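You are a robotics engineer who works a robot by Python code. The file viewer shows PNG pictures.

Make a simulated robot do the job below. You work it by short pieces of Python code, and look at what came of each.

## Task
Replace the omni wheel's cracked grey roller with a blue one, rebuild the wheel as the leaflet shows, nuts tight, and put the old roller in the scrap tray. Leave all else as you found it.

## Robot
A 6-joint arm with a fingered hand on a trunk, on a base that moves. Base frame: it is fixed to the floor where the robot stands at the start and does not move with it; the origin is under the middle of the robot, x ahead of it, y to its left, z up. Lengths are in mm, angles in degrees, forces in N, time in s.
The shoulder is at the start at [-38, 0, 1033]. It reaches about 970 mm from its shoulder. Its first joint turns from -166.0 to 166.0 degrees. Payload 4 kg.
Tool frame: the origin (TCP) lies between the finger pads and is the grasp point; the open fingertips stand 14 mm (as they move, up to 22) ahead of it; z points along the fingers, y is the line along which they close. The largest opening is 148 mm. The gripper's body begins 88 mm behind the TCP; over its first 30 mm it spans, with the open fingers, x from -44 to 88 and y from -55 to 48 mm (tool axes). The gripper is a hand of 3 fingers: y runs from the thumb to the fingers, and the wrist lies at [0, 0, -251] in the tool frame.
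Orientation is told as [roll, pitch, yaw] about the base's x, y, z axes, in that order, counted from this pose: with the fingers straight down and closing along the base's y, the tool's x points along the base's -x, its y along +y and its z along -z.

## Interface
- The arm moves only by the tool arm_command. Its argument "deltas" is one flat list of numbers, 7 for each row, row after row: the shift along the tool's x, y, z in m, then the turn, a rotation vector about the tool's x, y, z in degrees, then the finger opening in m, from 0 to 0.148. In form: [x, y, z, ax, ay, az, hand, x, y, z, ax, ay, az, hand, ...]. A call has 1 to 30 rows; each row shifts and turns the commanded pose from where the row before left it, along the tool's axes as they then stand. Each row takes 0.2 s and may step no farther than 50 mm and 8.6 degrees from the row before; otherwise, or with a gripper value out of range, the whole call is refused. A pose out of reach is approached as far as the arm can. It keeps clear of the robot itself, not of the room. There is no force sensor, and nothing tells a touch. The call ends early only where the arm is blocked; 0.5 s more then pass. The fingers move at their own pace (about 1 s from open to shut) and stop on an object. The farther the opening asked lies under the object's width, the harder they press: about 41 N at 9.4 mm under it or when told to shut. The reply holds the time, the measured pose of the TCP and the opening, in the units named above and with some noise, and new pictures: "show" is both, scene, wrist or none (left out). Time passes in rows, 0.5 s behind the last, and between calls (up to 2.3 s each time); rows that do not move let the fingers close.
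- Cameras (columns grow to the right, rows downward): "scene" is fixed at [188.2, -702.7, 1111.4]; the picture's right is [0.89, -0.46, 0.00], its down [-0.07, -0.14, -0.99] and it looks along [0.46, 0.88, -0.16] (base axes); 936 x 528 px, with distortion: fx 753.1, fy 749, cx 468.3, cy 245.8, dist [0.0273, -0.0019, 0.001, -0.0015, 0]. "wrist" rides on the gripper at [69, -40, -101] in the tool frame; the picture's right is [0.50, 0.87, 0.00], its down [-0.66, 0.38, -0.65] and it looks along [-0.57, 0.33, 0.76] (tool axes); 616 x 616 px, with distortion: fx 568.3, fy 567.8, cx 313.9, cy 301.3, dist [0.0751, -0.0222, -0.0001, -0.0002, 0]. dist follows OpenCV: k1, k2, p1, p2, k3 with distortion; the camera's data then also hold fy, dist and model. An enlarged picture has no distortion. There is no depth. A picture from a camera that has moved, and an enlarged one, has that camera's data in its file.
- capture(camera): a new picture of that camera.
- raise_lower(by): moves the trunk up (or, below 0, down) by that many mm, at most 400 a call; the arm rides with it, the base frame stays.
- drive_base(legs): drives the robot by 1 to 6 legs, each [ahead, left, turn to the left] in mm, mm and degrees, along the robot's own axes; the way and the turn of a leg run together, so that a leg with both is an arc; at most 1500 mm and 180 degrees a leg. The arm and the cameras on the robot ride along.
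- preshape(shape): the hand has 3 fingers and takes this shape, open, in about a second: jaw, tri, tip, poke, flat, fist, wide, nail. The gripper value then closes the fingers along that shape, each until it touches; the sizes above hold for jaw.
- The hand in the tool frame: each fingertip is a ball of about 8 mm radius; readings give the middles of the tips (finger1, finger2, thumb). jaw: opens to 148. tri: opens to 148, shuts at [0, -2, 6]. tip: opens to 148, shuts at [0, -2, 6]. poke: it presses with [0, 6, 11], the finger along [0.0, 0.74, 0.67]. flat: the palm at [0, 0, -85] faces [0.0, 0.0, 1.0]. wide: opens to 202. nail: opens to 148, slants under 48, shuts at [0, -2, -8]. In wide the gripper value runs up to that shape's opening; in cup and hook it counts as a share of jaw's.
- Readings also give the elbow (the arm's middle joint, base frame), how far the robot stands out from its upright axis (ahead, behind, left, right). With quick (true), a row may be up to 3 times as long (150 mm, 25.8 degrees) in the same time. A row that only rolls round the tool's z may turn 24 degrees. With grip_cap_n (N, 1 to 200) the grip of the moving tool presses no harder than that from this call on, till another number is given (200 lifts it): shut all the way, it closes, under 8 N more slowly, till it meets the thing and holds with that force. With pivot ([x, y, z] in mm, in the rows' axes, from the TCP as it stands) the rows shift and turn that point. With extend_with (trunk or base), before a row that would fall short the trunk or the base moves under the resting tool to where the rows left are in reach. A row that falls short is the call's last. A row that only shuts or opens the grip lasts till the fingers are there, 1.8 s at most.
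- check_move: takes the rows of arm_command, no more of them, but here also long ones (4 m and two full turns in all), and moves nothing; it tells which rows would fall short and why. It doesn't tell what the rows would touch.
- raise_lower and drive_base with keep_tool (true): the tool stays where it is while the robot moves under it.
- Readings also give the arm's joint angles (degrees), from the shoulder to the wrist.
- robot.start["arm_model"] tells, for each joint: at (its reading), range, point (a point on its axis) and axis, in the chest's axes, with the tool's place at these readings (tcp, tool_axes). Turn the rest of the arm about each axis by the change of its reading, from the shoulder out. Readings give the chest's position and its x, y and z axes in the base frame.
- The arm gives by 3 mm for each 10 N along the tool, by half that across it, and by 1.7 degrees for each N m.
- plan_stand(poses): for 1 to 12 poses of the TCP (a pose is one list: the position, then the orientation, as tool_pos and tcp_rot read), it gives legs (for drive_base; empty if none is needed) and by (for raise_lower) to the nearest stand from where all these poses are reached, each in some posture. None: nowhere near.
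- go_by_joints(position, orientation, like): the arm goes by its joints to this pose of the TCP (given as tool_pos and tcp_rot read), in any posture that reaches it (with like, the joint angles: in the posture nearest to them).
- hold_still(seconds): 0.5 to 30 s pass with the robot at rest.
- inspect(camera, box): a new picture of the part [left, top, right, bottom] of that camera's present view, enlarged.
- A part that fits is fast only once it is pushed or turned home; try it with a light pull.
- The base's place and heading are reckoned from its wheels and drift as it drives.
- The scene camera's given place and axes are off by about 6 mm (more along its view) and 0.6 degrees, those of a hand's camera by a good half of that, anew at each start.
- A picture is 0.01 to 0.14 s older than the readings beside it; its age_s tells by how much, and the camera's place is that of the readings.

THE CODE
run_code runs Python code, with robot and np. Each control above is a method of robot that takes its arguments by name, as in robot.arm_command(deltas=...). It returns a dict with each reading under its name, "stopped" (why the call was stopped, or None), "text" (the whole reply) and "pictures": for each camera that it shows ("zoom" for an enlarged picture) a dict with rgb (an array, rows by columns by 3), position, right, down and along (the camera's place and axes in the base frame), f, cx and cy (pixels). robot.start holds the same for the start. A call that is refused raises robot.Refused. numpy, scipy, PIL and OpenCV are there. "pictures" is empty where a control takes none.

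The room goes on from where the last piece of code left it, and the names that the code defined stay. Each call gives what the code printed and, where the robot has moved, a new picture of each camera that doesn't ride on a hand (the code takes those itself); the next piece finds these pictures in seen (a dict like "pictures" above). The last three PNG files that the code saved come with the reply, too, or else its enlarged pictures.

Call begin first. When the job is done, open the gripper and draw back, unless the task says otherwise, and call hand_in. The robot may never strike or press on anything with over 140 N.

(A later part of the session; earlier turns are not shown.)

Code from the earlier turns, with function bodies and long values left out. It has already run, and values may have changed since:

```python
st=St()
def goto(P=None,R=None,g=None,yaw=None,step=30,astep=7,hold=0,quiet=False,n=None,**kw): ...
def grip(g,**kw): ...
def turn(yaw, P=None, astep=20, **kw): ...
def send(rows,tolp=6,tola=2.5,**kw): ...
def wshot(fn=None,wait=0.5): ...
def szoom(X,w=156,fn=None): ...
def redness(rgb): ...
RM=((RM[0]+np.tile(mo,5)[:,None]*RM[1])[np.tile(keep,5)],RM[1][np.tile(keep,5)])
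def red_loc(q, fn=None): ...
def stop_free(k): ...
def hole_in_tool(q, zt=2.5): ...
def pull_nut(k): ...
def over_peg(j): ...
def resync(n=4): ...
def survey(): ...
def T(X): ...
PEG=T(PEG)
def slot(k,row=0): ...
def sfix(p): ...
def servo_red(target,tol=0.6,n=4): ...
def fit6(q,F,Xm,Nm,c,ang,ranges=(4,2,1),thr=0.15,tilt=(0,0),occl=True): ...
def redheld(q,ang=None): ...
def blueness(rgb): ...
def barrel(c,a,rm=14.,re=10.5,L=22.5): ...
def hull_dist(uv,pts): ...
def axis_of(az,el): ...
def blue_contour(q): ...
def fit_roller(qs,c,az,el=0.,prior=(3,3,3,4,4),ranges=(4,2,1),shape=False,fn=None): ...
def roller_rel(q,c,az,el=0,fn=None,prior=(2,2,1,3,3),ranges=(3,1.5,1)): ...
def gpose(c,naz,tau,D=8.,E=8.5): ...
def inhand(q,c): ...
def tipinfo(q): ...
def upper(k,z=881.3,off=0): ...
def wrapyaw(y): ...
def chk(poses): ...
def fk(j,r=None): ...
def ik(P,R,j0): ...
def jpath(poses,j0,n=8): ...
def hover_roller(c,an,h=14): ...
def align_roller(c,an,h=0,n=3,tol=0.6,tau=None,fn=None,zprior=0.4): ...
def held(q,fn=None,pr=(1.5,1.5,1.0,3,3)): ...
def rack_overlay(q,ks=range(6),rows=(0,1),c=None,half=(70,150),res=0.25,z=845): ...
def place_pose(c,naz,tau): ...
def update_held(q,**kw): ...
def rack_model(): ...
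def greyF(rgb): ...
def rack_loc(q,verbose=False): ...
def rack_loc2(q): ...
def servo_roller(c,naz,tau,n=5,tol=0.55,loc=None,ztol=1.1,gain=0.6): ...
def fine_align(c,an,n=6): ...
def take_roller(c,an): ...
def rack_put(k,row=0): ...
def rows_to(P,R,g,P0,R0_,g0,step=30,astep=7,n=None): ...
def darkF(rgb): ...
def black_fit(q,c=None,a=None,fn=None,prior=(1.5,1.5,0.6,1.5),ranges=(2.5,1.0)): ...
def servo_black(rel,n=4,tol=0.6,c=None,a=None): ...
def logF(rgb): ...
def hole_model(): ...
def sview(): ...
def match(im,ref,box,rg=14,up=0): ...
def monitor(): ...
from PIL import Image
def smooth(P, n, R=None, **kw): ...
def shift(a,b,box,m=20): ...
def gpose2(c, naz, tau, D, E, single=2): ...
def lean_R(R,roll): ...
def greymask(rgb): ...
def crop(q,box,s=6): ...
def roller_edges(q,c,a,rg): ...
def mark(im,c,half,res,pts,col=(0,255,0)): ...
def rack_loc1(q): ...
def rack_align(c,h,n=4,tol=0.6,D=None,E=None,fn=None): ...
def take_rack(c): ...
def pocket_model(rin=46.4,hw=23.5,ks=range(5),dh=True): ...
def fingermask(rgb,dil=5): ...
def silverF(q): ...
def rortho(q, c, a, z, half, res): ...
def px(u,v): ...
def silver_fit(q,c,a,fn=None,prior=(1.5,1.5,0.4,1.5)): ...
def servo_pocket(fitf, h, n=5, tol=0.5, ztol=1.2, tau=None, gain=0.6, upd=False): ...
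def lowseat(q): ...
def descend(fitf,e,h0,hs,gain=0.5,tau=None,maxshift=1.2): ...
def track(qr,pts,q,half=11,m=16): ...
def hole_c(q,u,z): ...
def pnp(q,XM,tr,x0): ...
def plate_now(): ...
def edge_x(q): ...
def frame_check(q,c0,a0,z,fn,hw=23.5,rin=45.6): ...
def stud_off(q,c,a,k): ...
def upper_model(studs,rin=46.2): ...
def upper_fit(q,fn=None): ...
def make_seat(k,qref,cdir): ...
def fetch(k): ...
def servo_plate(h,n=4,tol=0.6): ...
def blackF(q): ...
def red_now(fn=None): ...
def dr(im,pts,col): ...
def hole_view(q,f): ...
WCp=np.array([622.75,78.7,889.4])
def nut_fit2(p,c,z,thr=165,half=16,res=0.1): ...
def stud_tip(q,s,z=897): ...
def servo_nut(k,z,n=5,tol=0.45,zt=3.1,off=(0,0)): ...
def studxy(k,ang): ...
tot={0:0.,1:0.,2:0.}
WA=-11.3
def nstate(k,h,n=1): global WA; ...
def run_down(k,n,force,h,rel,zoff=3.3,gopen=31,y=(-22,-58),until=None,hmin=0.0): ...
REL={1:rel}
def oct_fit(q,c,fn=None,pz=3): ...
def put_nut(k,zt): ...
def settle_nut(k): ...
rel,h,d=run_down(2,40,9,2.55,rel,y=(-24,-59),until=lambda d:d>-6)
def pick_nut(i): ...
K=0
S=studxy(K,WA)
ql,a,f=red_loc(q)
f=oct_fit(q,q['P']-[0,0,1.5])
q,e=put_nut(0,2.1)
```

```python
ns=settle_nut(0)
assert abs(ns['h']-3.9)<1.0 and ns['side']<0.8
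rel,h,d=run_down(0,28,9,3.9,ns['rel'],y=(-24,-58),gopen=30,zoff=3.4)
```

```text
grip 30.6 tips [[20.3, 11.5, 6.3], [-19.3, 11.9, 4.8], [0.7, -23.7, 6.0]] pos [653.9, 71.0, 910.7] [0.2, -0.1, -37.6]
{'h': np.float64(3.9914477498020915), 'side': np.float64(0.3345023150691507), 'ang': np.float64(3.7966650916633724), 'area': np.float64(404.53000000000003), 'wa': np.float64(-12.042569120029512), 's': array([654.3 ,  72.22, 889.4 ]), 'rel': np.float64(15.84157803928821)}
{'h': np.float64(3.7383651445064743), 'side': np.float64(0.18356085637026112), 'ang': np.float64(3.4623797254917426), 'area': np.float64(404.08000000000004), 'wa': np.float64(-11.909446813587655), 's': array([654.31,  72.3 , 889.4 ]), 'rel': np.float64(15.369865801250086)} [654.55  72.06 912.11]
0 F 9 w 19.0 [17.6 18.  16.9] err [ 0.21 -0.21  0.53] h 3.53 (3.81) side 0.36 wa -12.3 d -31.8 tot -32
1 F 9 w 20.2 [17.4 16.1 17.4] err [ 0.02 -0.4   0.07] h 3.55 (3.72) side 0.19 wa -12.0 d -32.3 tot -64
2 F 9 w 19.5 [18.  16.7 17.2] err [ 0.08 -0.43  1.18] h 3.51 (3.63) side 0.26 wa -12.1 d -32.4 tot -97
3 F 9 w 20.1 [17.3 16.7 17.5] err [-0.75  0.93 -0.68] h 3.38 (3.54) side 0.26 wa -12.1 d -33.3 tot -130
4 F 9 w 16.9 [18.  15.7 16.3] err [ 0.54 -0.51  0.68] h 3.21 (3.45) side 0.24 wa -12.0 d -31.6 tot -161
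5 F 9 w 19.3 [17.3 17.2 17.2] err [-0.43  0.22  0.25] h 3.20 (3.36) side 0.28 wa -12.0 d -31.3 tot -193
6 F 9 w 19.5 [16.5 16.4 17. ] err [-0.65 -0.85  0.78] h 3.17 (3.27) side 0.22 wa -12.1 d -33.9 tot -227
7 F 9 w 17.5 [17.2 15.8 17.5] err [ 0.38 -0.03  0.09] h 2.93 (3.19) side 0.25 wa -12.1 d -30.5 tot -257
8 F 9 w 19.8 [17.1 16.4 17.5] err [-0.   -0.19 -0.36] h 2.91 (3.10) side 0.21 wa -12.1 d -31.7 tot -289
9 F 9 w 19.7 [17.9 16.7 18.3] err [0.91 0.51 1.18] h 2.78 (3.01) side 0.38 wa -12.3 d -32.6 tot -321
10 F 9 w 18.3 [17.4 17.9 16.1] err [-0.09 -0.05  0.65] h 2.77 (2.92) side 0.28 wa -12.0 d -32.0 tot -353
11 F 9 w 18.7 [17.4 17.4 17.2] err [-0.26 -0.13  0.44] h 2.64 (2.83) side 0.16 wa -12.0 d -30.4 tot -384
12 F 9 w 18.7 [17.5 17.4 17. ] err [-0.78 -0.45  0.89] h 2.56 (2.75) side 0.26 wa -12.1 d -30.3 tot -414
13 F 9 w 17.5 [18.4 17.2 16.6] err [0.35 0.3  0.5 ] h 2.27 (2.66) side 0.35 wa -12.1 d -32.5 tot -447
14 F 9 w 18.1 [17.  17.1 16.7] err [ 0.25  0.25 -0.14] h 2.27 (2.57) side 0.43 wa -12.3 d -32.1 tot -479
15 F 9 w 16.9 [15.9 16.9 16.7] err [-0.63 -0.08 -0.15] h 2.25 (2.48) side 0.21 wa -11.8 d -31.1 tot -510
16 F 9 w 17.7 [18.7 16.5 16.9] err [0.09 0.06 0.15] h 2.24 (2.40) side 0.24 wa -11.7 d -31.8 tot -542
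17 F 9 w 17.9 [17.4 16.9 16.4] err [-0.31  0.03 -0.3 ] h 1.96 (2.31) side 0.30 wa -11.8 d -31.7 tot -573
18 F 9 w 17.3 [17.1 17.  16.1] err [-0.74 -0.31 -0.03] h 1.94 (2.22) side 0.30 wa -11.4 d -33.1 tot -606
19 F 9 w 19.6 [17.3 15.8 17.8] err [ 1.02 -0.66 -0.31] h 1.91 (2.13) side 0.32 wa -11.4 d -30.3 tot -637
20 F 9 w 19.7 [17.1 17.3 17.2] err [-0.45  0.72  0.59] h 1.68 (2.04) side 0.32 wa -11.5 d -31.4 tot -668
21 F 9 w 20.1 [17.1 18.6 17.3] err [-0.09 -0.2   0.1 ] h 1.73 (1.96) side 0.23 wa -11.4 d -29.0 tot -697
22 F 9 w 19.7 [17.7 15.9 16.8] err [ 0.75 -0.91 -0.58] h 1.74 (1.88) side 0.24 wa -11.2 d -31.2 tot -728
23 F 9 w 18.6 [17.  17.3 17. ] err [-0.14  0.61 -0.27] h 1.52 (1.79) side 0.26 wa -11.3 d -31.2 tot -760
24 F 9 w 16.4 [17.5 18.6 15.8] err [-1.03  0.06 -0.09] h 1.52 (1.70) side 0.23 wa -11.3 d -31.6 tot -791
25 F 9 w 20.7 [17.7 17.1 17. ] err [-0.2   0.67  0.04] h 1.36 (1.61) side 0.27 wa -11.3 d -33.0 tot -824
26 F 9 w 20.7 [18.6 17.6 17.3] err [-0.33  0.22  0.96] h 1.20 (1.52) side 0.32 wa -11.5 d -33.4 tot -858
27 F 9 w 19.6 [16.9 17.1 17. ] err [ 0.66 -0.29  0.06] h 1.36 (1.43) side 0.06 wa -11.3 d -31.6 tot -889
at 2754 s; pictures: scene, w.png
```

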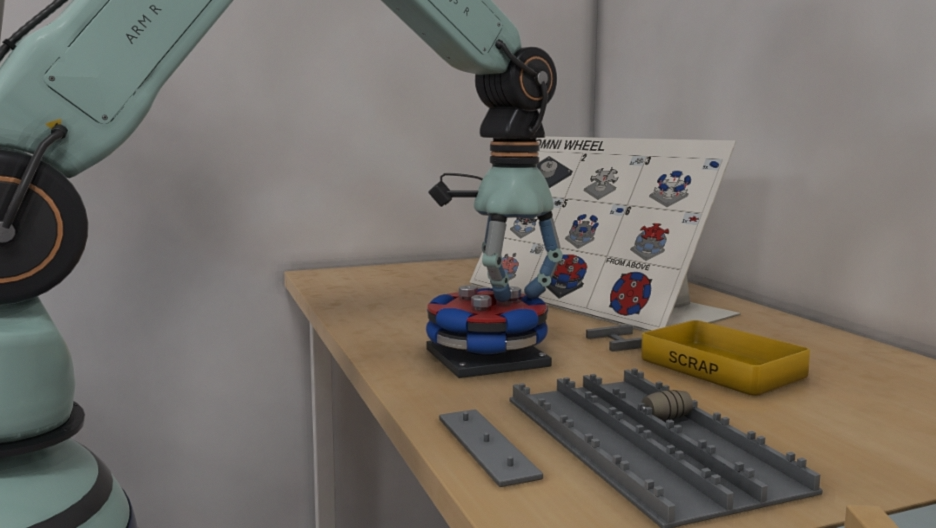

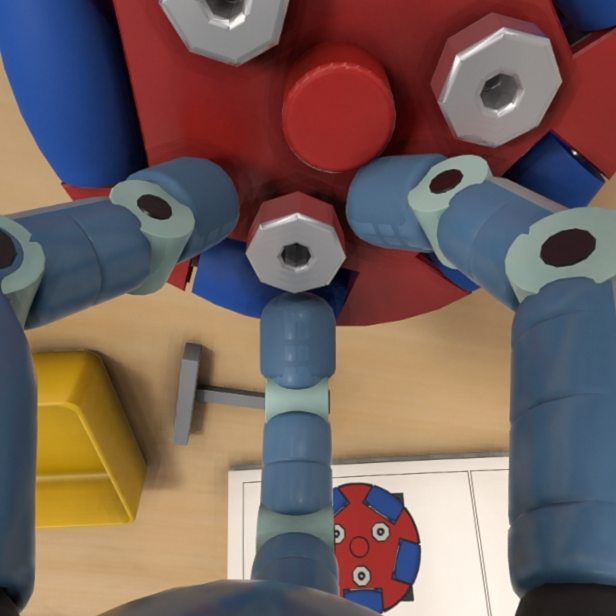

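```python
goto(st.P+[0,0,0.5],quiet=True)
rel,h,d=run_down(0,26,9,1.35,rel,y=(-24,-58),gopen=29,zoff=3.9,until=lambda d:d>-6)
REL[0]=rel
pa=szoom(np.r_[S[:2],900],w=70,fn='a.png')
```

```text
0 F 9 w 20.4 [17.6 15.9 17.9] err [ 0.09 -0.12  0.01] h 1.14 (1.26) side 0.19 wa -11.4 d -33.3 tot -922
1 F 9 w 19.2 [17.6 17.1 17.2] err [-0.47 -0.03  0.22] h 1.17 (1.17) side 0.22 wa -11.4 d -32.4 tot -955
2 F 9 w 18.8 [17.9 16.2 17. ] err [-0.02  0.34  0.27] h 1.02 (1.08) side 0.24 wa -11.4 d -32.1 tot -987
3 F 9 w 17.7 [17.5 16.9 16.7] err [-0.16  0.31  0.51] h 0.90 (0.99) side 0.27 wa -11.5 d -31.3 tot -1018
4 F 9 w 17.6 [17.4 16.4 17.3] err [0.66 0.45 1.46] h 0.77 (0.90) side 0.30 wa -11.0 d -34.4 tot -1053
5 F 9 w 19.3 [18.  16.5 17.1] err [-0.26  0.02  0.  ] h 0.67 (0.80) side 0.31 wa -11.7 d -33.3 tot -1086
6 F 9 w 21.0 [17.9 16.7 16.8] err [-0.02  0.42 -0.66] h 0.61 (0.71) side 0.19 wa -11.7 d -33.0 tot -1119
7 F 9 w 18.3 [17.4 17.1 15.5] err [-0.06 -0.92  0.58] h 0.64 (0.63) side 0.04 wa -10.6 d -31.0 tot -1150
8 F 9 w 17.8 [17.  17.6 16.4] err [-0.44 -0.01  0.39] h 0.47 (0.54) side 0.20 wa -11.0 d -30.0 tot -1180
9 F 9 w 18.5 [18.5 18.2 15.7] err [-0.86 -0.72 -0.65] h 0.41 (0.46) side 0.20 wa -11.9 d -31.3 tot -1211
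10 F 9 w 19.9 [17.3 17.  17.7] err [0.42 0.48 0.62] h 0.15 (0.37) side 0.37 wa -12.1 d -31.9 tot -1243
11 F 9 w 19.8 [17.3 17.8 17. ] err [-1.    0.37  0.07] h 0.18 (0.27) side 0.23 wa -11.9 d -33.2 tot -1276
12 F 9 w 19.7 [16.8 15.9 17.6] err [ 1.46  1.57 -0.17] h 0.04 (0.18) side 0.40 wa -11.9 d -32.3 tot -1309
13 F 9 w 19.9 [18.2 18.7 16.8] err [ 0.09 -0.29  0.77] h 0.16 (0.10) side 0.14 wa -11.9 d -30.9 tot -1340
14 F 9 w 19.5 [17.1 18.4 16.9] err [-0.72  0.07  0.63] h -0.14 (0.01) side 0.20 wa -11.9 d -31.0 tot -1371
15 F 9 w 19.5 [17.2 16.6 18.3] err [0.08 0.09 0.68] h -0.08 (0.00) side 0.17 wa -11.8 d -31.9 tot -1402
16 F 9 w 18.3 [17.2 16.5 17.1] err [-0.18 -0.86  0.14] h -0.12 (0.00) side 0.14 wa -12.0 d -31.0 tot -1433
17 F 9 w 20.8 [17.2 16.5 16.7] err [ 0.27  0.46 -0.85] h -0.28 (0.00) side 0.19 wa -11.5 d -32.5 tot -1466
18 F 9 w 18.1 [17.8 16.4 15.6] err [-0.13 -0.26  0.28] h -0.37 (0.00) side 0.20 wa -11.6 d -28.1 tot -1494
19 F 9 w 17.5 [18.2 16.7 15.4] err [ 0.59 -0.89  0.27] h -0.22 (0.00) side 0.03 wa -11.5 d -20.7 tot -1515
20 F 9 w 17.1 [17.3 16.6 15.7] err [-0.12  0.07 -0.38] h -0.25 (0.00) side 0.20 wa -11.9 d -13.5 tot -1528
21 F 9 w 17.6 [17.3 16.9 16.2] err [-0.1   0.3   1.11] h -0.20 (0.00) side 0.20 wa -11.9 d -2.9 tot -1531
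stop
at 2868 s; pictures: scene, a.png
```

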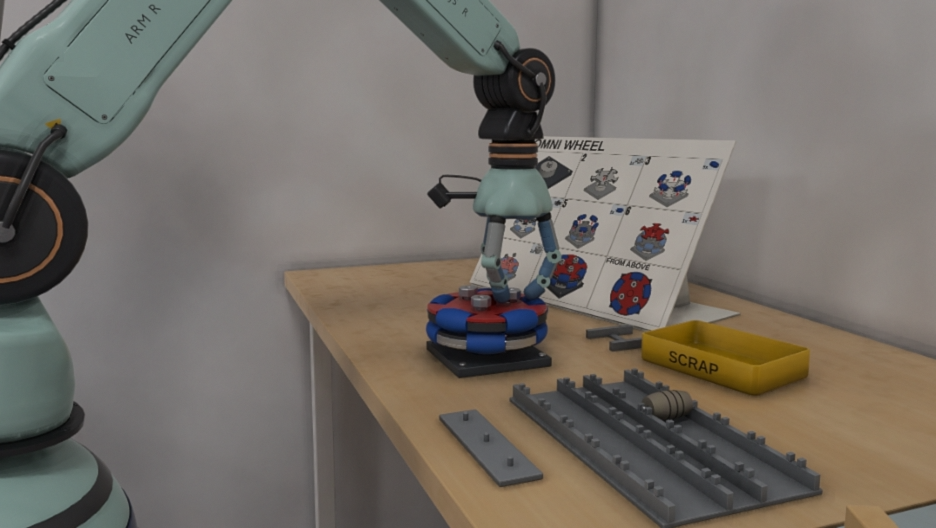

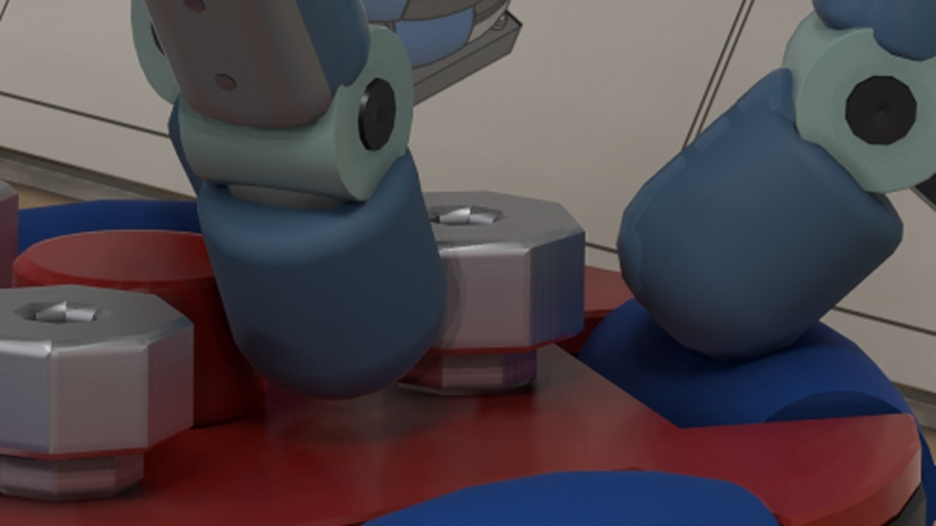

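```python
def tighten(k,force,rel,zlow=0.9,gopen=29,y=(-24,-58),zoff=3.9,fn=None):
    turn(y[0],astep=16)
    send([[0]*6+[0.023]]); goto(st.P+[0,0,-zlow],quiet=True)
    r=send([[0]*6+[0]],grip_cap_n=force); t0=np.hypot(*np.array(r['fingertips']).T[:2]); z0=r['tool_pos'][2]
    r=turn(y[1],astep=7); t1=np.hypot(*np.array(r['fingertips']).T[:2]); z1=r['tool_pos'][2]; yw=r['tcp_rot'][2]
    im=sview()['rgb']
    if fn: Image.fromarray(im).save(fn)
    send([[0]*6+[0.024]]); goto(st.P+[0,0,zlow],g=gopen,n=2,quiet=True)
    q,ns=nstate(k,0); d=(ns['rel']-rel+40)%45-40; tot[k]+=d; e=q['P']-np.r_[ns['s'][:2],904.7+zoff]
    print('F',force,'r',t0.round(1),t1.round(1),'z',z0,z1,'yaw',yw,'err',e,'h %.2f wa %.1f d %.1f tot %.0f'%(ns['h'],ns['wa'],d,tot[k]))
    if 0.6<np.linalg.norm(e)<3.5: goto(st.P-0.6*e,quiet=True)
    return ns['rel'],d
for F in (15,15,15):
    rel,d=tighten(0,F,rel,fn='a.png')
    if d>-2: break
```

```text
F 15 r [16.8 18.7 15.9] [17.1 15.2 15.8] z 905.8 906.4 yaw -58.0 err [-0.26 -0.09 -1.19] h -0.19 wa -11.8 d -17.4 tot -1549
F 15 r [17.7 16.2 16.9] [16.7 15.9 16.9] z 906.5 906.4 yaw -57.9 err [0.38 0.96 0.35] h -0.01 wa -11.7 d -10.6 tot -1559
F 15 r [16.7 16.4 15.8] [17.6 17.2 16.3] z 906.6 907.2 yaw -58.0 err [-0.41 -0.51 -0.71] h -0.23 wa -12.1 d -4.7 tot -1564
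at 2892 s; pictures: scene, a.png
```

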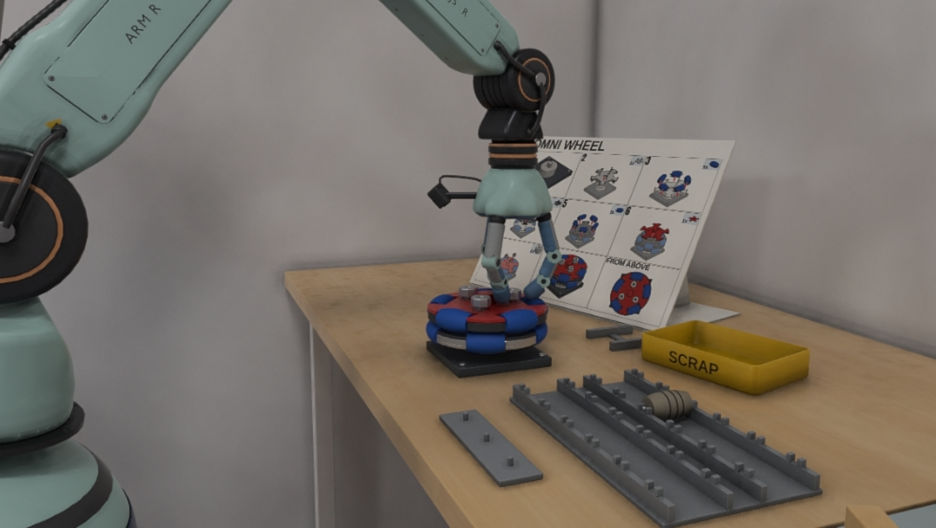

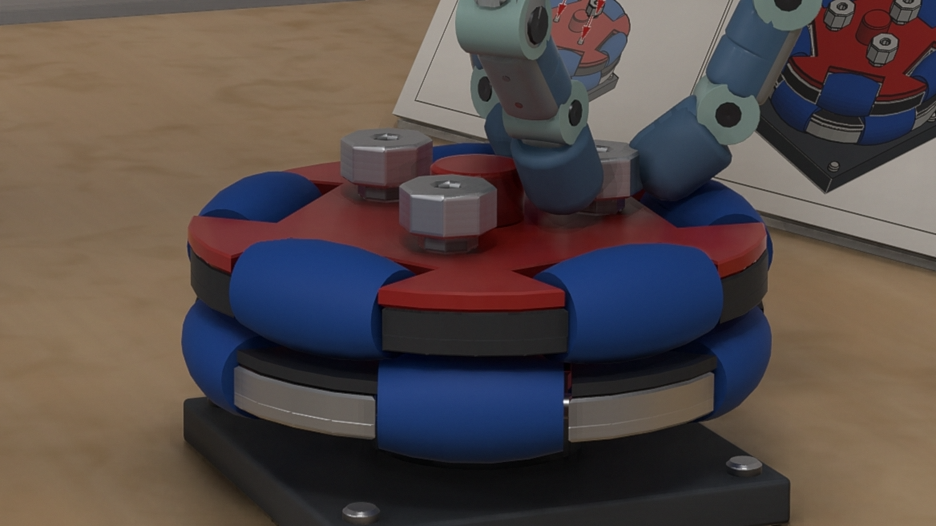

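```python
for F in (22,22,22,22):
    rel,d=tighten(0,F,rel,fn='a.png')
    if d>-2: break
```

```text
F 22 r [16.9 15.1 16.3] [16.4 17.1 14.8] z 908.5 906.9 yaw -57.8 err [-0.01 -0.45 -0.36] h 0.12 wa -12.2 d -1.0 tot -1565
at 2899 s; pictures: scene, a.png
```

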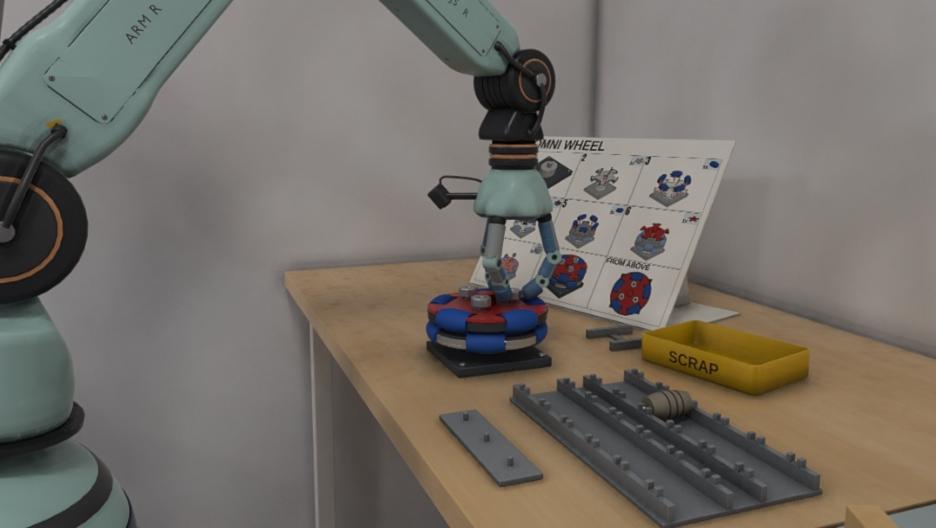

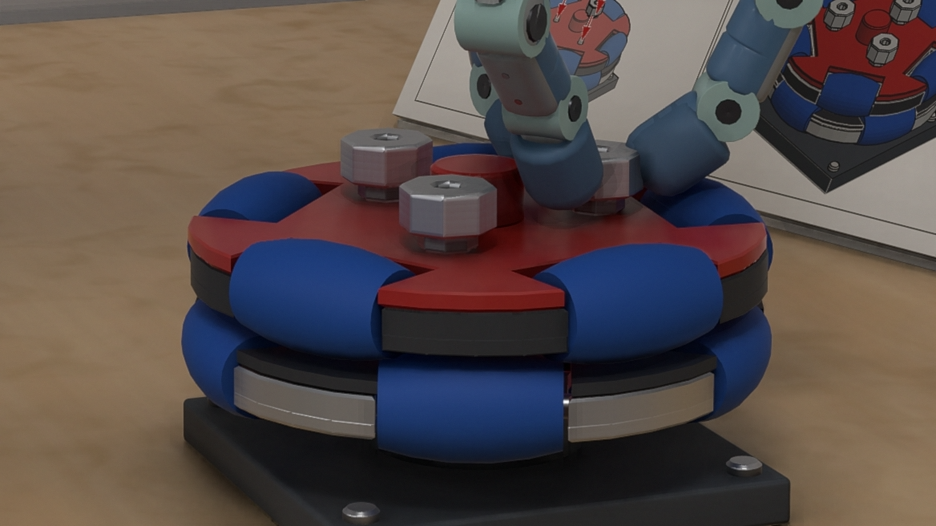

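```python
for F,zl in ((22,1.8),(28,1.8),(28,1.8)):
    rel,d=tighten(0,F,rel,zlow=zl,fn='a.png')
print(rel)
```

```text
F 22 r [17.  15.9 15.9] [15.5 16.4 15.9] z 907.7 906.3 yaw -57.8 err [-0.57  0.87  0.5 ] h -0.31 wa -11.9 d -1.6 tot -1566
F 28 r [15.5 15.8 16.1] [15.4 16.2 15.2] z 907.8 905.2 yaw -58.1 err [ 2.39 -0.48 -0.45] h 0.03 wa -12.2 d -0.7 tot -1567
F 28 r [17.2 15.1 16.2] [15.  15.2 14.6] z 908.2 907.5 yaw -57.7 err [-0.39 -0.05  1.54] h 0.12 wa -12.3 d -9.1 tot -1576
14.12132937540956
at 2923 s; pictures: scene, a.png
```

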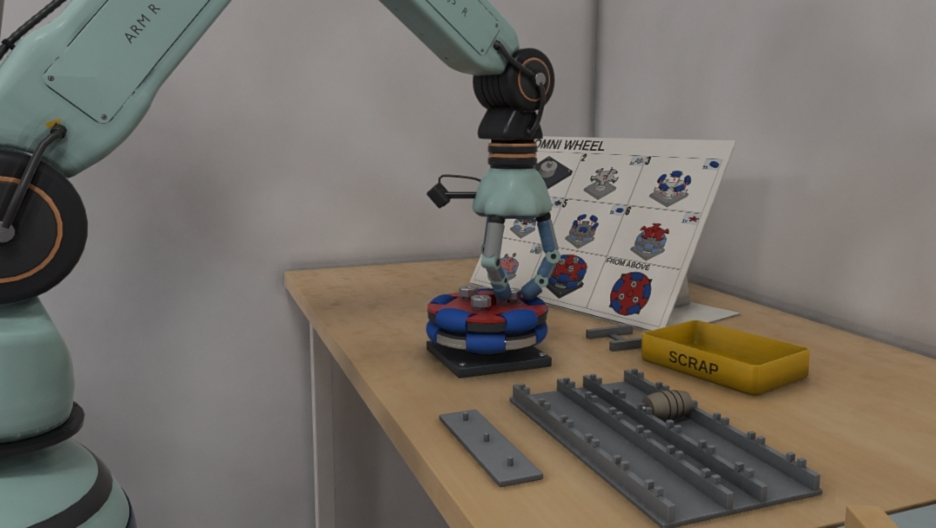

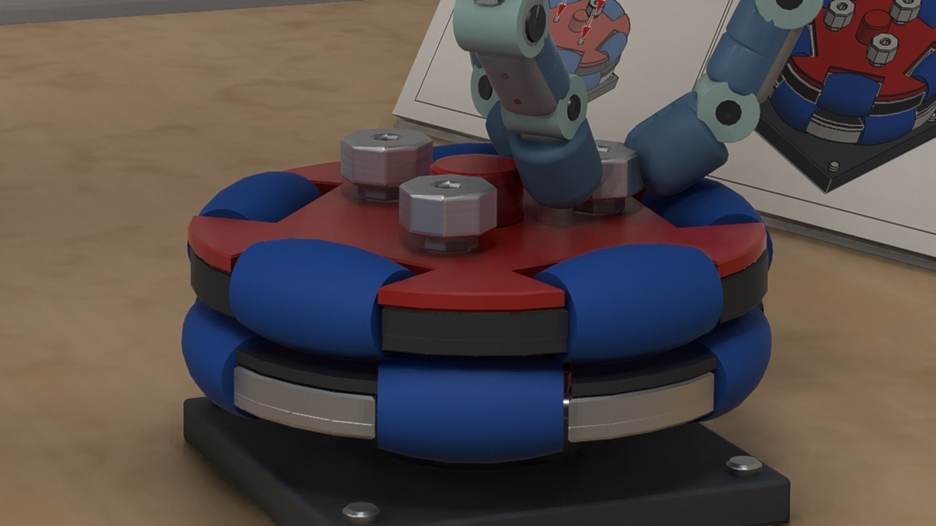

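```python
def final_tighten(k,rel,n=6,F=28,zl=1.5,zoff=3.6,gopen=29):
    small=0
    for i in range(n):
        rel,d=tighten(k,F,rel,zlow=zl,y=(-23,-64),zoff=zoff,gopen=gopen,fn='a.png')
        small=small+1 if d>-2.5 else 0
        if small>=2: break
    return rel
goto(st.P+[0,0,-0.4],quiet=True)
rel=final_tighten(0,rel); REL[0]=rel
```

```text
F 28 r [15.7 15.6 15. ] [17.8 14.9 15. ] z 907.7 908.6 yaw -63.6 err [-1.55  0.25  0.09] h -0.35 wa -12.1 d -19.6 tot -1596
F 28 r [15.8 16.4 14.3] [17.3 15.9 14.3] z 905.5 906.4 yaw -63.5 err [-0.05 -6.31 -1.62] h -0.35 wa -1.8 d -10.9 tot -1607
F 28 r [20.1 14.3 11.9] [20.3 12.5  9.6] z 904.8 905.4 yaw -63.7 err [-1.89 -6.11 -1.88] h 0.17 wa -3.2 d -0.2 tot -1607
F 28 r [16.9 16.1 13.2] [18.1 12.9 11.1] z 905.6 905.5 yaw -64.0 err [-1.62 -4.31 -0.83] h 0.38 wa -5.1 d 0.4 tot -1606
at 2953 s; pictures: scene, a.png
```

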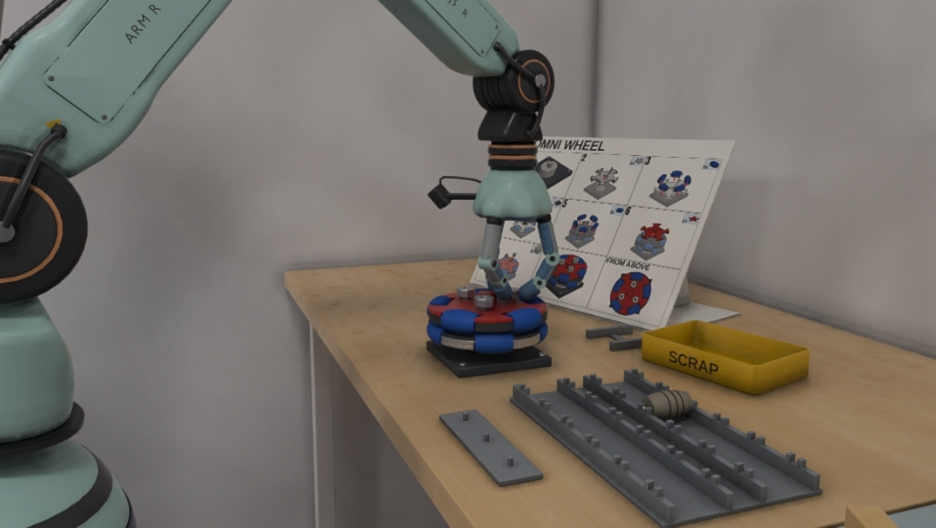

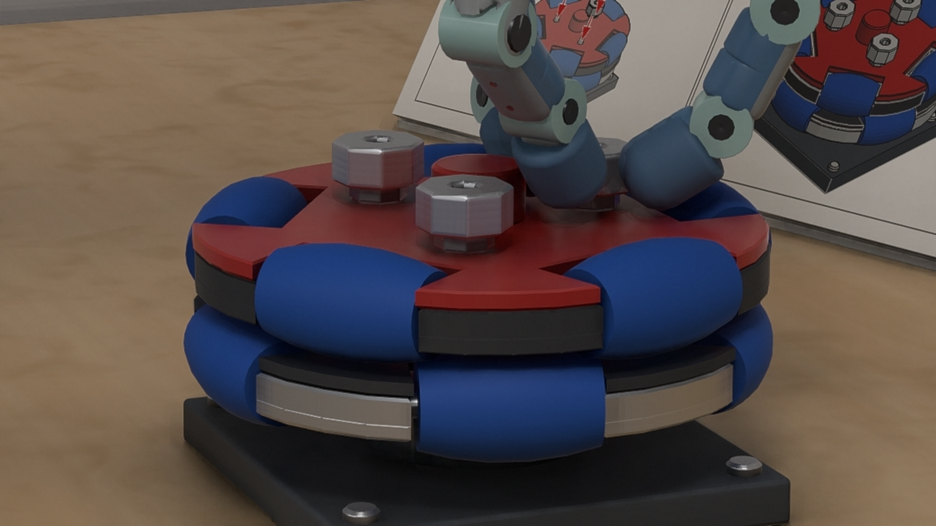

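```python
def tighten(k,force,rel,zlow=0.9,gopen=30,y=(-23,-62),zoff=3.6,fn=None):
    dy=WA+12
    turn(y[0]+dy*0.6,astep=16)
    send([[0]*6+[0.023]]); goto(st.P+[0,0,-zlow],quiet=True)
    r=send([[0]*6+[0]],grip_cap_n=force); t0=np.hypot(*np.array(r['fingertips']).T[:2]); z0=r['tool_pos'][2]
    r=turn(y[1],astep=7); t1=np.hypot(*np.array(r['fingertips']).T[:2]); z1=r['tool_pos'][2]; yw=r['tcp_rot'][2]
    if fn: Image.fromarray(sview()['rgb']).save(fn)
    send([[0]*6+[0.024]]); goto(st.P+[0,0,zlow],g=gopen,n=2,quiet=True)
    q,ns=nstate(k,0); d=(ns['rel']-rel+40)%45-40; tot[k]+=d; e=q['P']-np.r_[ns['s'][:2],904.7+zoff]
    print('F',force,'r',t0.round(1),t1.round(1),'z',z0,z1,'yaw',yw,'err',e,'h %.2f side %.2f wa %.1f d %.1f tot %.0f'%(ns['h'],ns['side'],ns['wa'],d,tot[k]))
    if 0.6<np.linalg.norm(e)<8: goto(st.P-np.where(np.abs(e)>2,0.85,0.55)*e,step=2,quiet=True)
    return ns['rel'],d
def visit(k):
    goto(st.P+[0,0,4],n=2,quiet=True); smooth(st.P+[0,0,28],6); turn(-42+WA+12); grip(31)
    S=studxy(k,WA); smooth([S[0],S[1],940],8); smooth([S[0],S[1],926],4)
    for z in (926,908.4,908.4):
        q,ns=nstate(k,0); e=np.r_[ns['s'][:2],z]-q['P']; goto(st.P+e*np.where(np.abs(e)>2,0.95,0.6),step=4,quiet=True)
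    q,ns=nstate(k,0); print(ns,q['P'],'moved since snug',(ns['rel']-REL[k]+22.5)%45-22.5); return ns['rel']
rel=visit(1)
for F in (15,15,22):
    rel,d=tighten(1,F,rel,fn='a.png')
```

```text
grip 31.6 tips [[19.5, 12.4, 6.0], [-19.6, 12.5, 6.0], [-0.6, -23.3, 5.5]] pos [654.5, 72.0, 939.7] [0.1, -0.2, -35.2]
{'h': np.float64(0.027411270142692956), 'side': np.float64(0.10255325832538702), 'ang': np.float64(19.68712379979632), 'area': np.float64(394.22), 'wa': np.float64(-5.112231755072473), 's': array([604.59,  52.72, 889.4 ]), 'rel': np.float64(24.80475202453425)} [605.37  53.19 908.96] moved since snug 0.44914325468287686
F 15 r [16.  17.  17.7] [16.  16.2 16.7] z 908.1 908.9 yaw -62.0 err [1.5  0.01 1.26] h 0.22 side 0.02 wa -8.3 d -15.9 tot -1547
F 15 r [17.  16.7 15.5] [19.9 13.4 14.8] z 906.8 906.4 yaw -62.0 err [ 2.77 -1.59  0.71] h -0.00 side 0.06 wa -12.2 d -13.9 tot -1561
F 22 r [16.3 16.9 15. ] [14.4 13.7 11.8] z 907.9 907.0 yaw -62.0 err [ 0.28 -1.4  -0.88] h -0.24 side 0.04 wa -12.0 d -0.7 tot -1561
at 2990 s; pictures: scene, a.png
```

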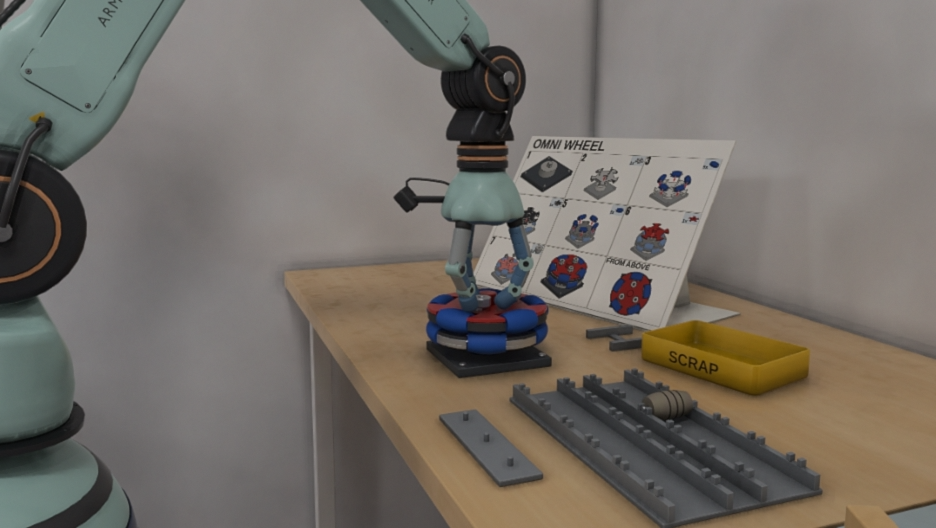

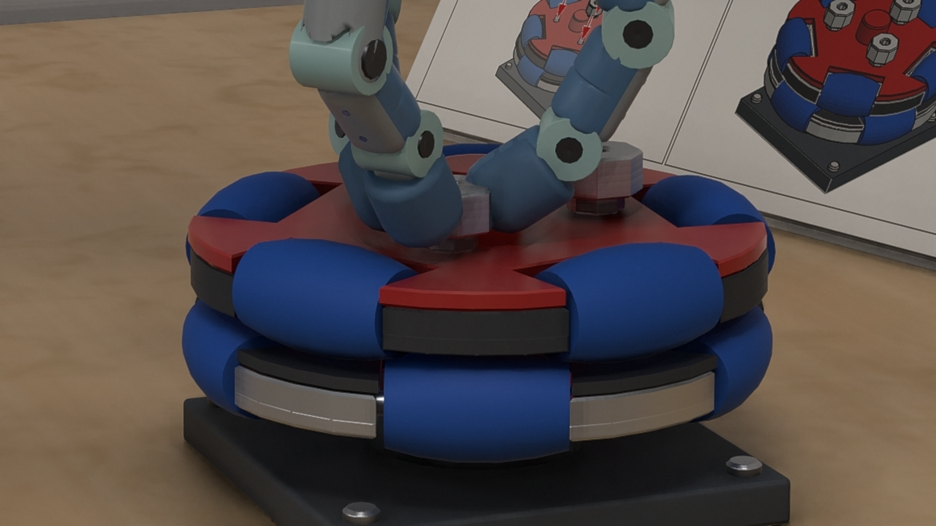

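```python
for i,y in enumerate([(-23,-64),(-20,-64),(-28,-66),(-23,-64),(-20,-64)]):
    rel,d=tighten(1,28,rel,zlow=1.9,y=y,fn='a.png')
    if tot[1]<-1595: break
REL[1]=rel
```

```text
F 28 r [15.6 16.8 16.3] [16.3 16.1 14.6] z 908.1 906.1 yaw -63.8 err [-0.94 -0.09  0.34] h 0.21 side 0.21 wa -12.0 d -17.2 tot -1579
time: 3001.5
tool_pos: [602.1, 56.2, 912.0]
tcp_rot: [0.0, -0.2, -20.1]
grip_width: 24.2
shape: jaw
fingertips: [[9.0, 5.0, 1.3], [-5.3, 8.7, 0.5], [-0.9, -10.0, 1.4]]
joint angles: [-7.3, 14.1, 0.0, 106.1, -1.9, 49.1, -61.6]
elbow: [318.2, 18.3, 1359.1]
joints allow a turn about the tool's z of: [230.0, -110.0]
trunk travel left (down, up): [-184.0, 133.0]
robot x, y, heading: [166.5, -2.2, 0.2]
stands out: [495.0, 312.0, 336.0, 260.0]
chest position: [95.7, 0.3, 1040.3]
chest axes: [[0.9829, -0.001, -0.1839], [0.0009, 1.0, -0.0003], [0.1839, 0.0001, 0.9829]] 
expected [601.44  53.41 905.64] [  0.     0.   -20.02]
Traceback (most recent call last):
  File "code171", line 3, in <module>
    rel,d=tighten(1,28,rel,zlow=1.9,y=y,fn='a.png')
          ~~~~~~~^^^^^^^^^^^^^^^^^^^^^^^^^^^^^^^^^^
  File "code170", line 6, in tighten
    r=send([[0]*6+[0]],grip_cap_n=force); t0=np.hypot(*np.array(r['fingertips']).T[:2]); z0=r['tool_pos'][2]
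  File "code15", line 14, in send
    raise RuntimeError('move did not end as planned')
RuntimeError: move did not end as planned
at 3001 s; pictures: scene, a.png
```

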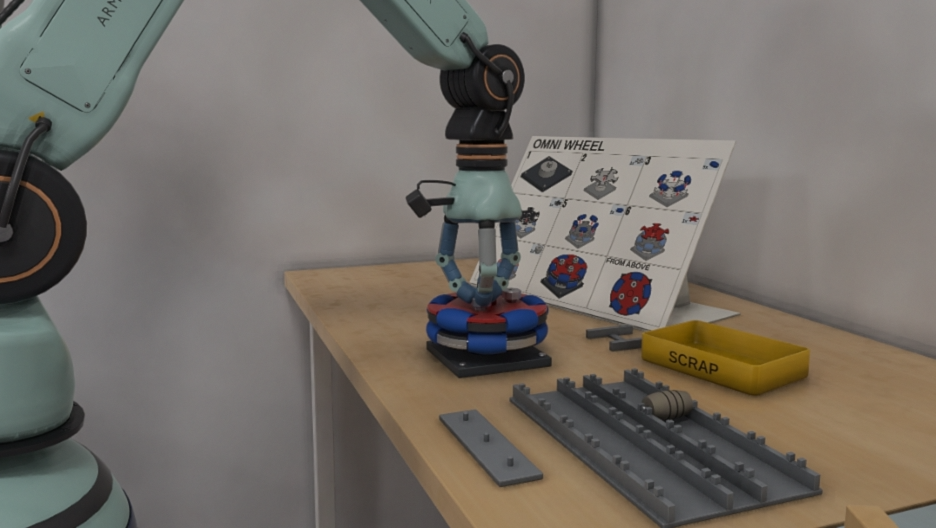

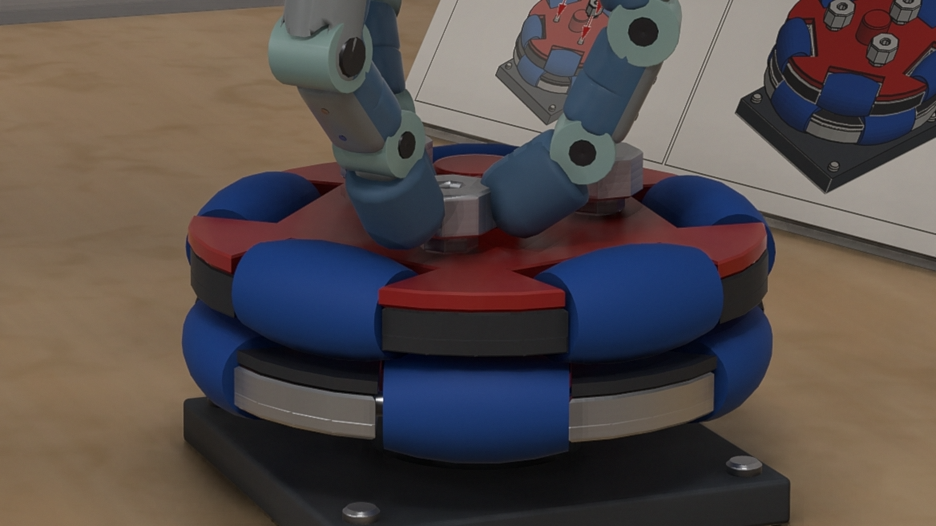

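```python
r=robot.arm_command(deltas=[0,0,-0.008,0,0,0,0.0, 0,0,-0.002,0,0,0,0.031]); st.P=st.P+[0,0,10]; st.g=31; st.last=r; print(r['tool_pos'],r['fingertips'],st.P)
grip(31); turn(-42)
q,ns=nstate(1,0); print(ns,q['P'],(ns['rel']-rel+22.5)%45-22.5)
f=fit6(q,redness(q['rgb']),*RM,WCp,WA); print(f)
Image.fromarray(sview()['rgb']).save('a.png')
```

```text
[599.9, 56.3, 917.2] [[16.9, 10.2, 4.8], [-15.7, 12.0, 5.0], [-0.2, -21.7, 6.5]] [601.44  53.41 915.64]
grip 31.6 tips [[21.2, 12.3, 5.4], [-21.0, 11.3, 6.5], [-0.3, -24.7, 6.2]] pos [601.4, 55.4, 916.7] [-0.1, -0.1, -20.1]
{'h': np.float64(0.12893426163680033), 'side': np.float64(0.023874820284915253), 'ang': np.float64(10.984861161325808), 'area': np.float64(392.27000000000004), 'wa': np.float64(-11.13700555413674), 's': array([601.95,  54.8 , 889.4 ]), 'rel': np.float64(22.122702008486954)} [602.62  55.72 916.63] 0.09546402164106382
(array([623.11,  78.31, 888.56]), np.float64(-11.503423867765319), array([ 0.2 , -0.51]), 36, 0.06)
at 3004 s; pictures: scene, a.png
```

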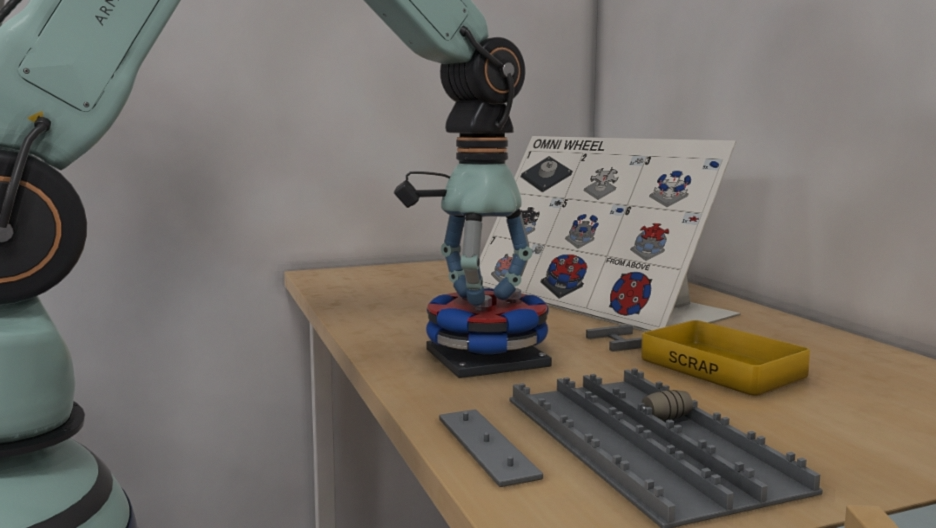

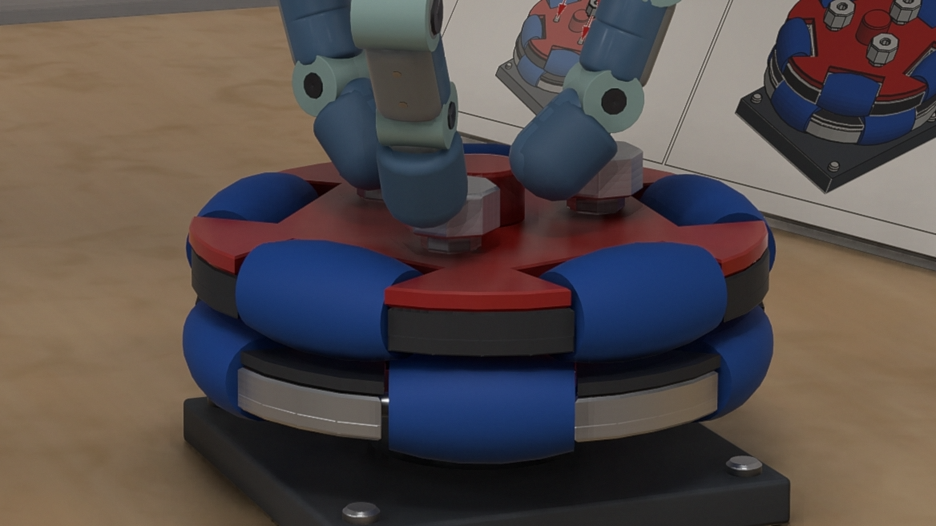

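```python
def centre(k,z=908.3):
    for i in range(3):
        q,ns=nstate(k,0); e=np.r_[ns['s'][:2],z]-q['P']
        if np.abs(e).max()<0.7: break
        goto(st.P+e*np.where(np.abs(e)>2,0.95,0.6),step=3,quiet=True)
    return ns
def safe_tighten(k,F,rel,**kw):
    try: return tighten(k,F,rel,**kw)
    except RuntimeError:
        r=robot.arm_command(deltas=[0,0,-0.008,0,0,0,0.0, 0,0,-0.002,0,0,0,0.031]); st.P=st.P+[0,0,10]; st.g=31; st.last=r; grip(31)
        print('rode up; recovered'); raise
centre(1)
for i,y in enumerate([(-25,-65),(-25,-65),(-29,-66),(-25,-65)]):
    rel,d=safe_tighten(1,25,rel,zlow=2.0,y=y,fn='a.png')
    if tot[1]<-1595: break
REL[1]=rel
```

```text
F 25 r [15.9 15.2 16. ] [16.5 16.4 15.2] z 907.1 907.4 yaw -64.9 err [-0.4  -0.44  1.1 ] h 0.26 side 0.07 wa -12.1 d -0.8 tot -1579
F 25 r [14.5 13.6 15.1] [13.5 13.5 12.4] z 907.5 905.2 yaw -64.8 err [-0.18 -0.87  0.43] h 1.23 side 0.06 wa -12.0 d -39.4 tot -1619
at 3023 s; pictures: scene, a.png
```

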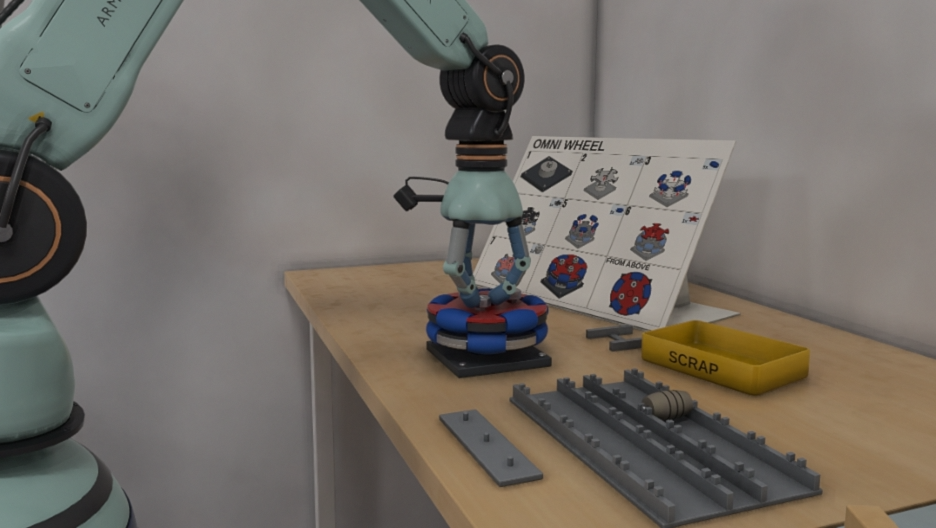

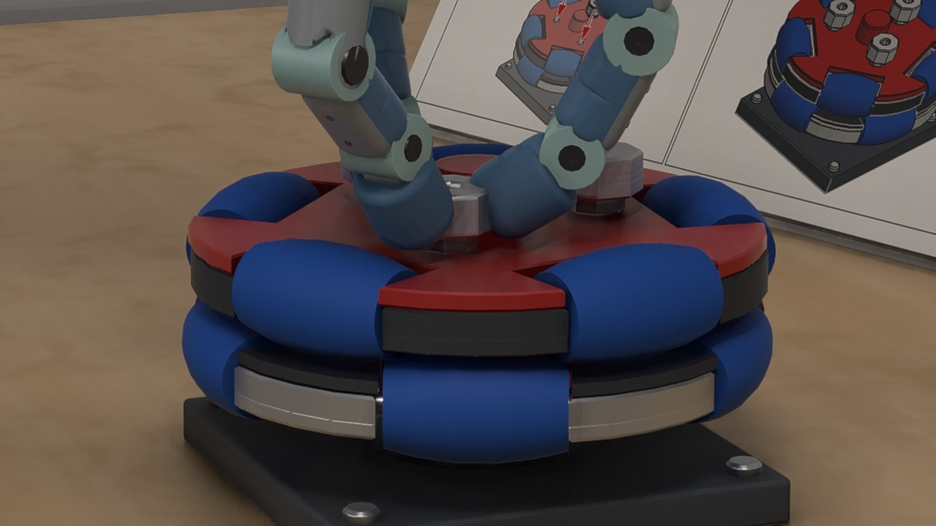

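```python
q=wshot('w0.png'); print(q['tips'],st.g,st.last['grip_width'])
grip(33); goto(st.P+[0,0,6],n=2,quiet=True); turn(-45)
q,ns=nstate(1,0); print(ns,q['P']); Image.fromarray(q['rgb']).save('w.png')
```

```text
[[ 16.1   2.1   3.4]
 [-10.9  12.8   1.9]
 [ -0.2 -14.8   2.8]] 30.0 27.9
grip 32.3 tips [[17.0, 2.4, 1.6], [-11.6, 13.5, 2.0], [-0.2, -15.1, 1.8]] pos [600.0, 56.6, 908.6] [0.2, 0.1, -64.9]
{'h': np.float64(0.11741601100402477), 'side': np.float64(0.10582097601925372), 'ang': np.float64(9.20055197878853), 'area': np.float64(394.98), 'wa': np.float64(-12.038143614263259), 's': array([601.57,  55.13, 889.4 ]), 'rel': np.float64(21.246412275403955)} [601.71  54.38 913.27]
at 3026 s; pictures: scene, w0.png, w.png
```

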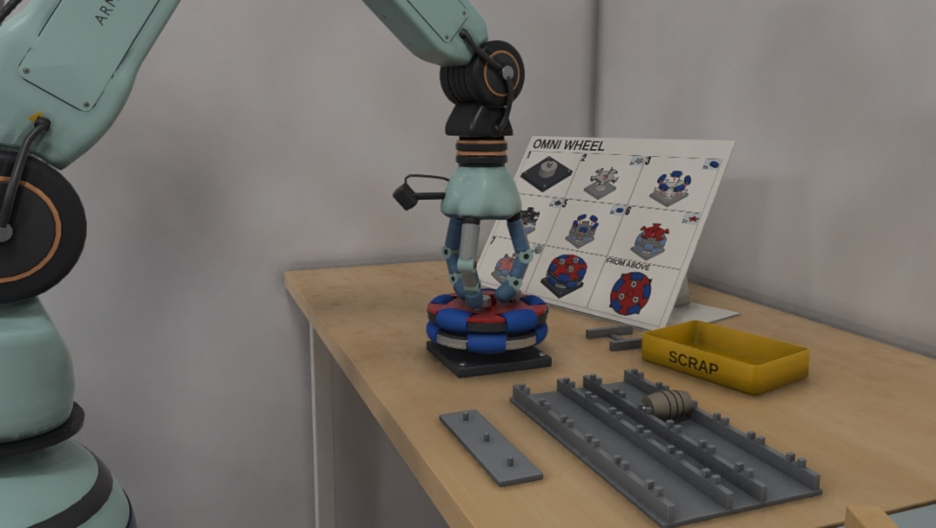

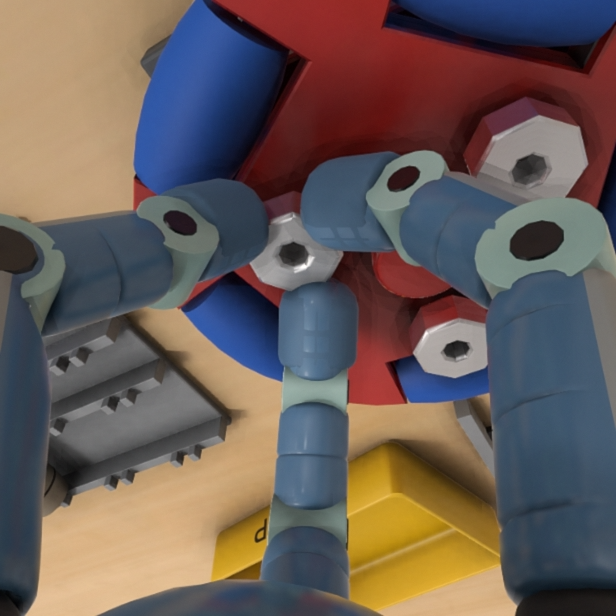

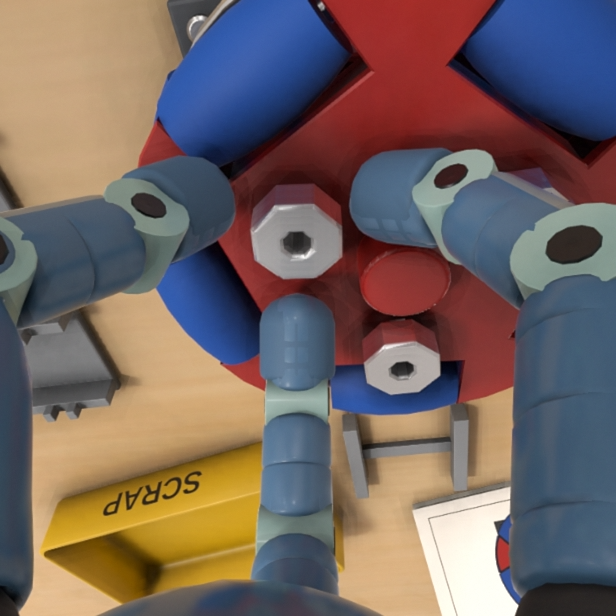

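```python
tot[1]=-1579.5; rel=ns['rel']
def tighten(k,force,rel,zlow=0.9,gopen=31,y=(-23,-62),zoff=3.6,fn=None):
    dy=WA+12
    turn(y[0]+dy*0.6,astep=16)
    send([[0]*6+[0.023]]); goto(st.P+[0,0,-zlow],quiet=True)
    r=send([[0]*6+[0]],grip_cap_n=force); t0=np.hypot(*np.array(r['fingertips']).T[:2]); z0=r['tool_pos'][2]
    r=turn(y[1],astep=7); t1=np.hypot(*np.array(r['fingertips']).T[:2]); z1=r['tool_pos'][2]; yw=r['tcp_rot'][2]
    if fn: Image.fromarray(sview()['rgb']).save(fn)
    send([[0]*6+[0.026]]); goto(st.P+[0,0,zlow+5],g=gopen,n=2,quiet=True); turn(-45)
    q,ns=nstate(k,0); d=(ns['rel']-rel+38)%45-38; tot[k]+=d; e=q['P']-np.r_[ns['s'][:2],904.7+zoff+5]
    print('F',force,'r',t0.round(1),t1.round(1),'z',z0,z1,'yaw',yw,'err',e,'h %.2f area %.0f wa %.1f d %.1f tot %.0f'%(ns['h'],ns['area'],ns['wa'],d,tot[k]))
    assert np.linalg.norm(e)<8
    goto(st.P-np.where(np.abs(e)>2,0.85,0.5)*e+[0,0,-5],step=3,quiet=True)
    return ns['rel'],d
centre(1)
for i,y in enumerate([(-24,-64),(-28,-66),(-24,-64)]):
    rel,d=safe_tighten(1,28,rel,zlow=1.2,y=y,fn='a.png')
    if tot[1]<-1592: break
REL[1]=rel
```

```text
F 28 r [15.9 16.  16.6] [15.9 16.2 16.5] z 907.1 905.5 yaw -63.7 err [0.99 0.03 0.29] h 0.14 area 387 wa -12.1 d 0.3 tot -1579
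F 28 r [15.9 16.2 16.2] [15.1 16.7 14.9] z 907.2 906.0 yaw -65.7 err [-0.15 -0.25 -0.29] h 0.20 area 389 wa -12.2 d -0.2 tot -1579
F 28 r [14.8 17.  17. ] [14.8 16.1 15.3] z 908.6 907.9 yaw -63.7 err [-0.55 -0.    0.32] h 0.19 area 394 wa -12.3 d -0.6 tot -1580
at 3054 s; pictures: scene, a.png
```

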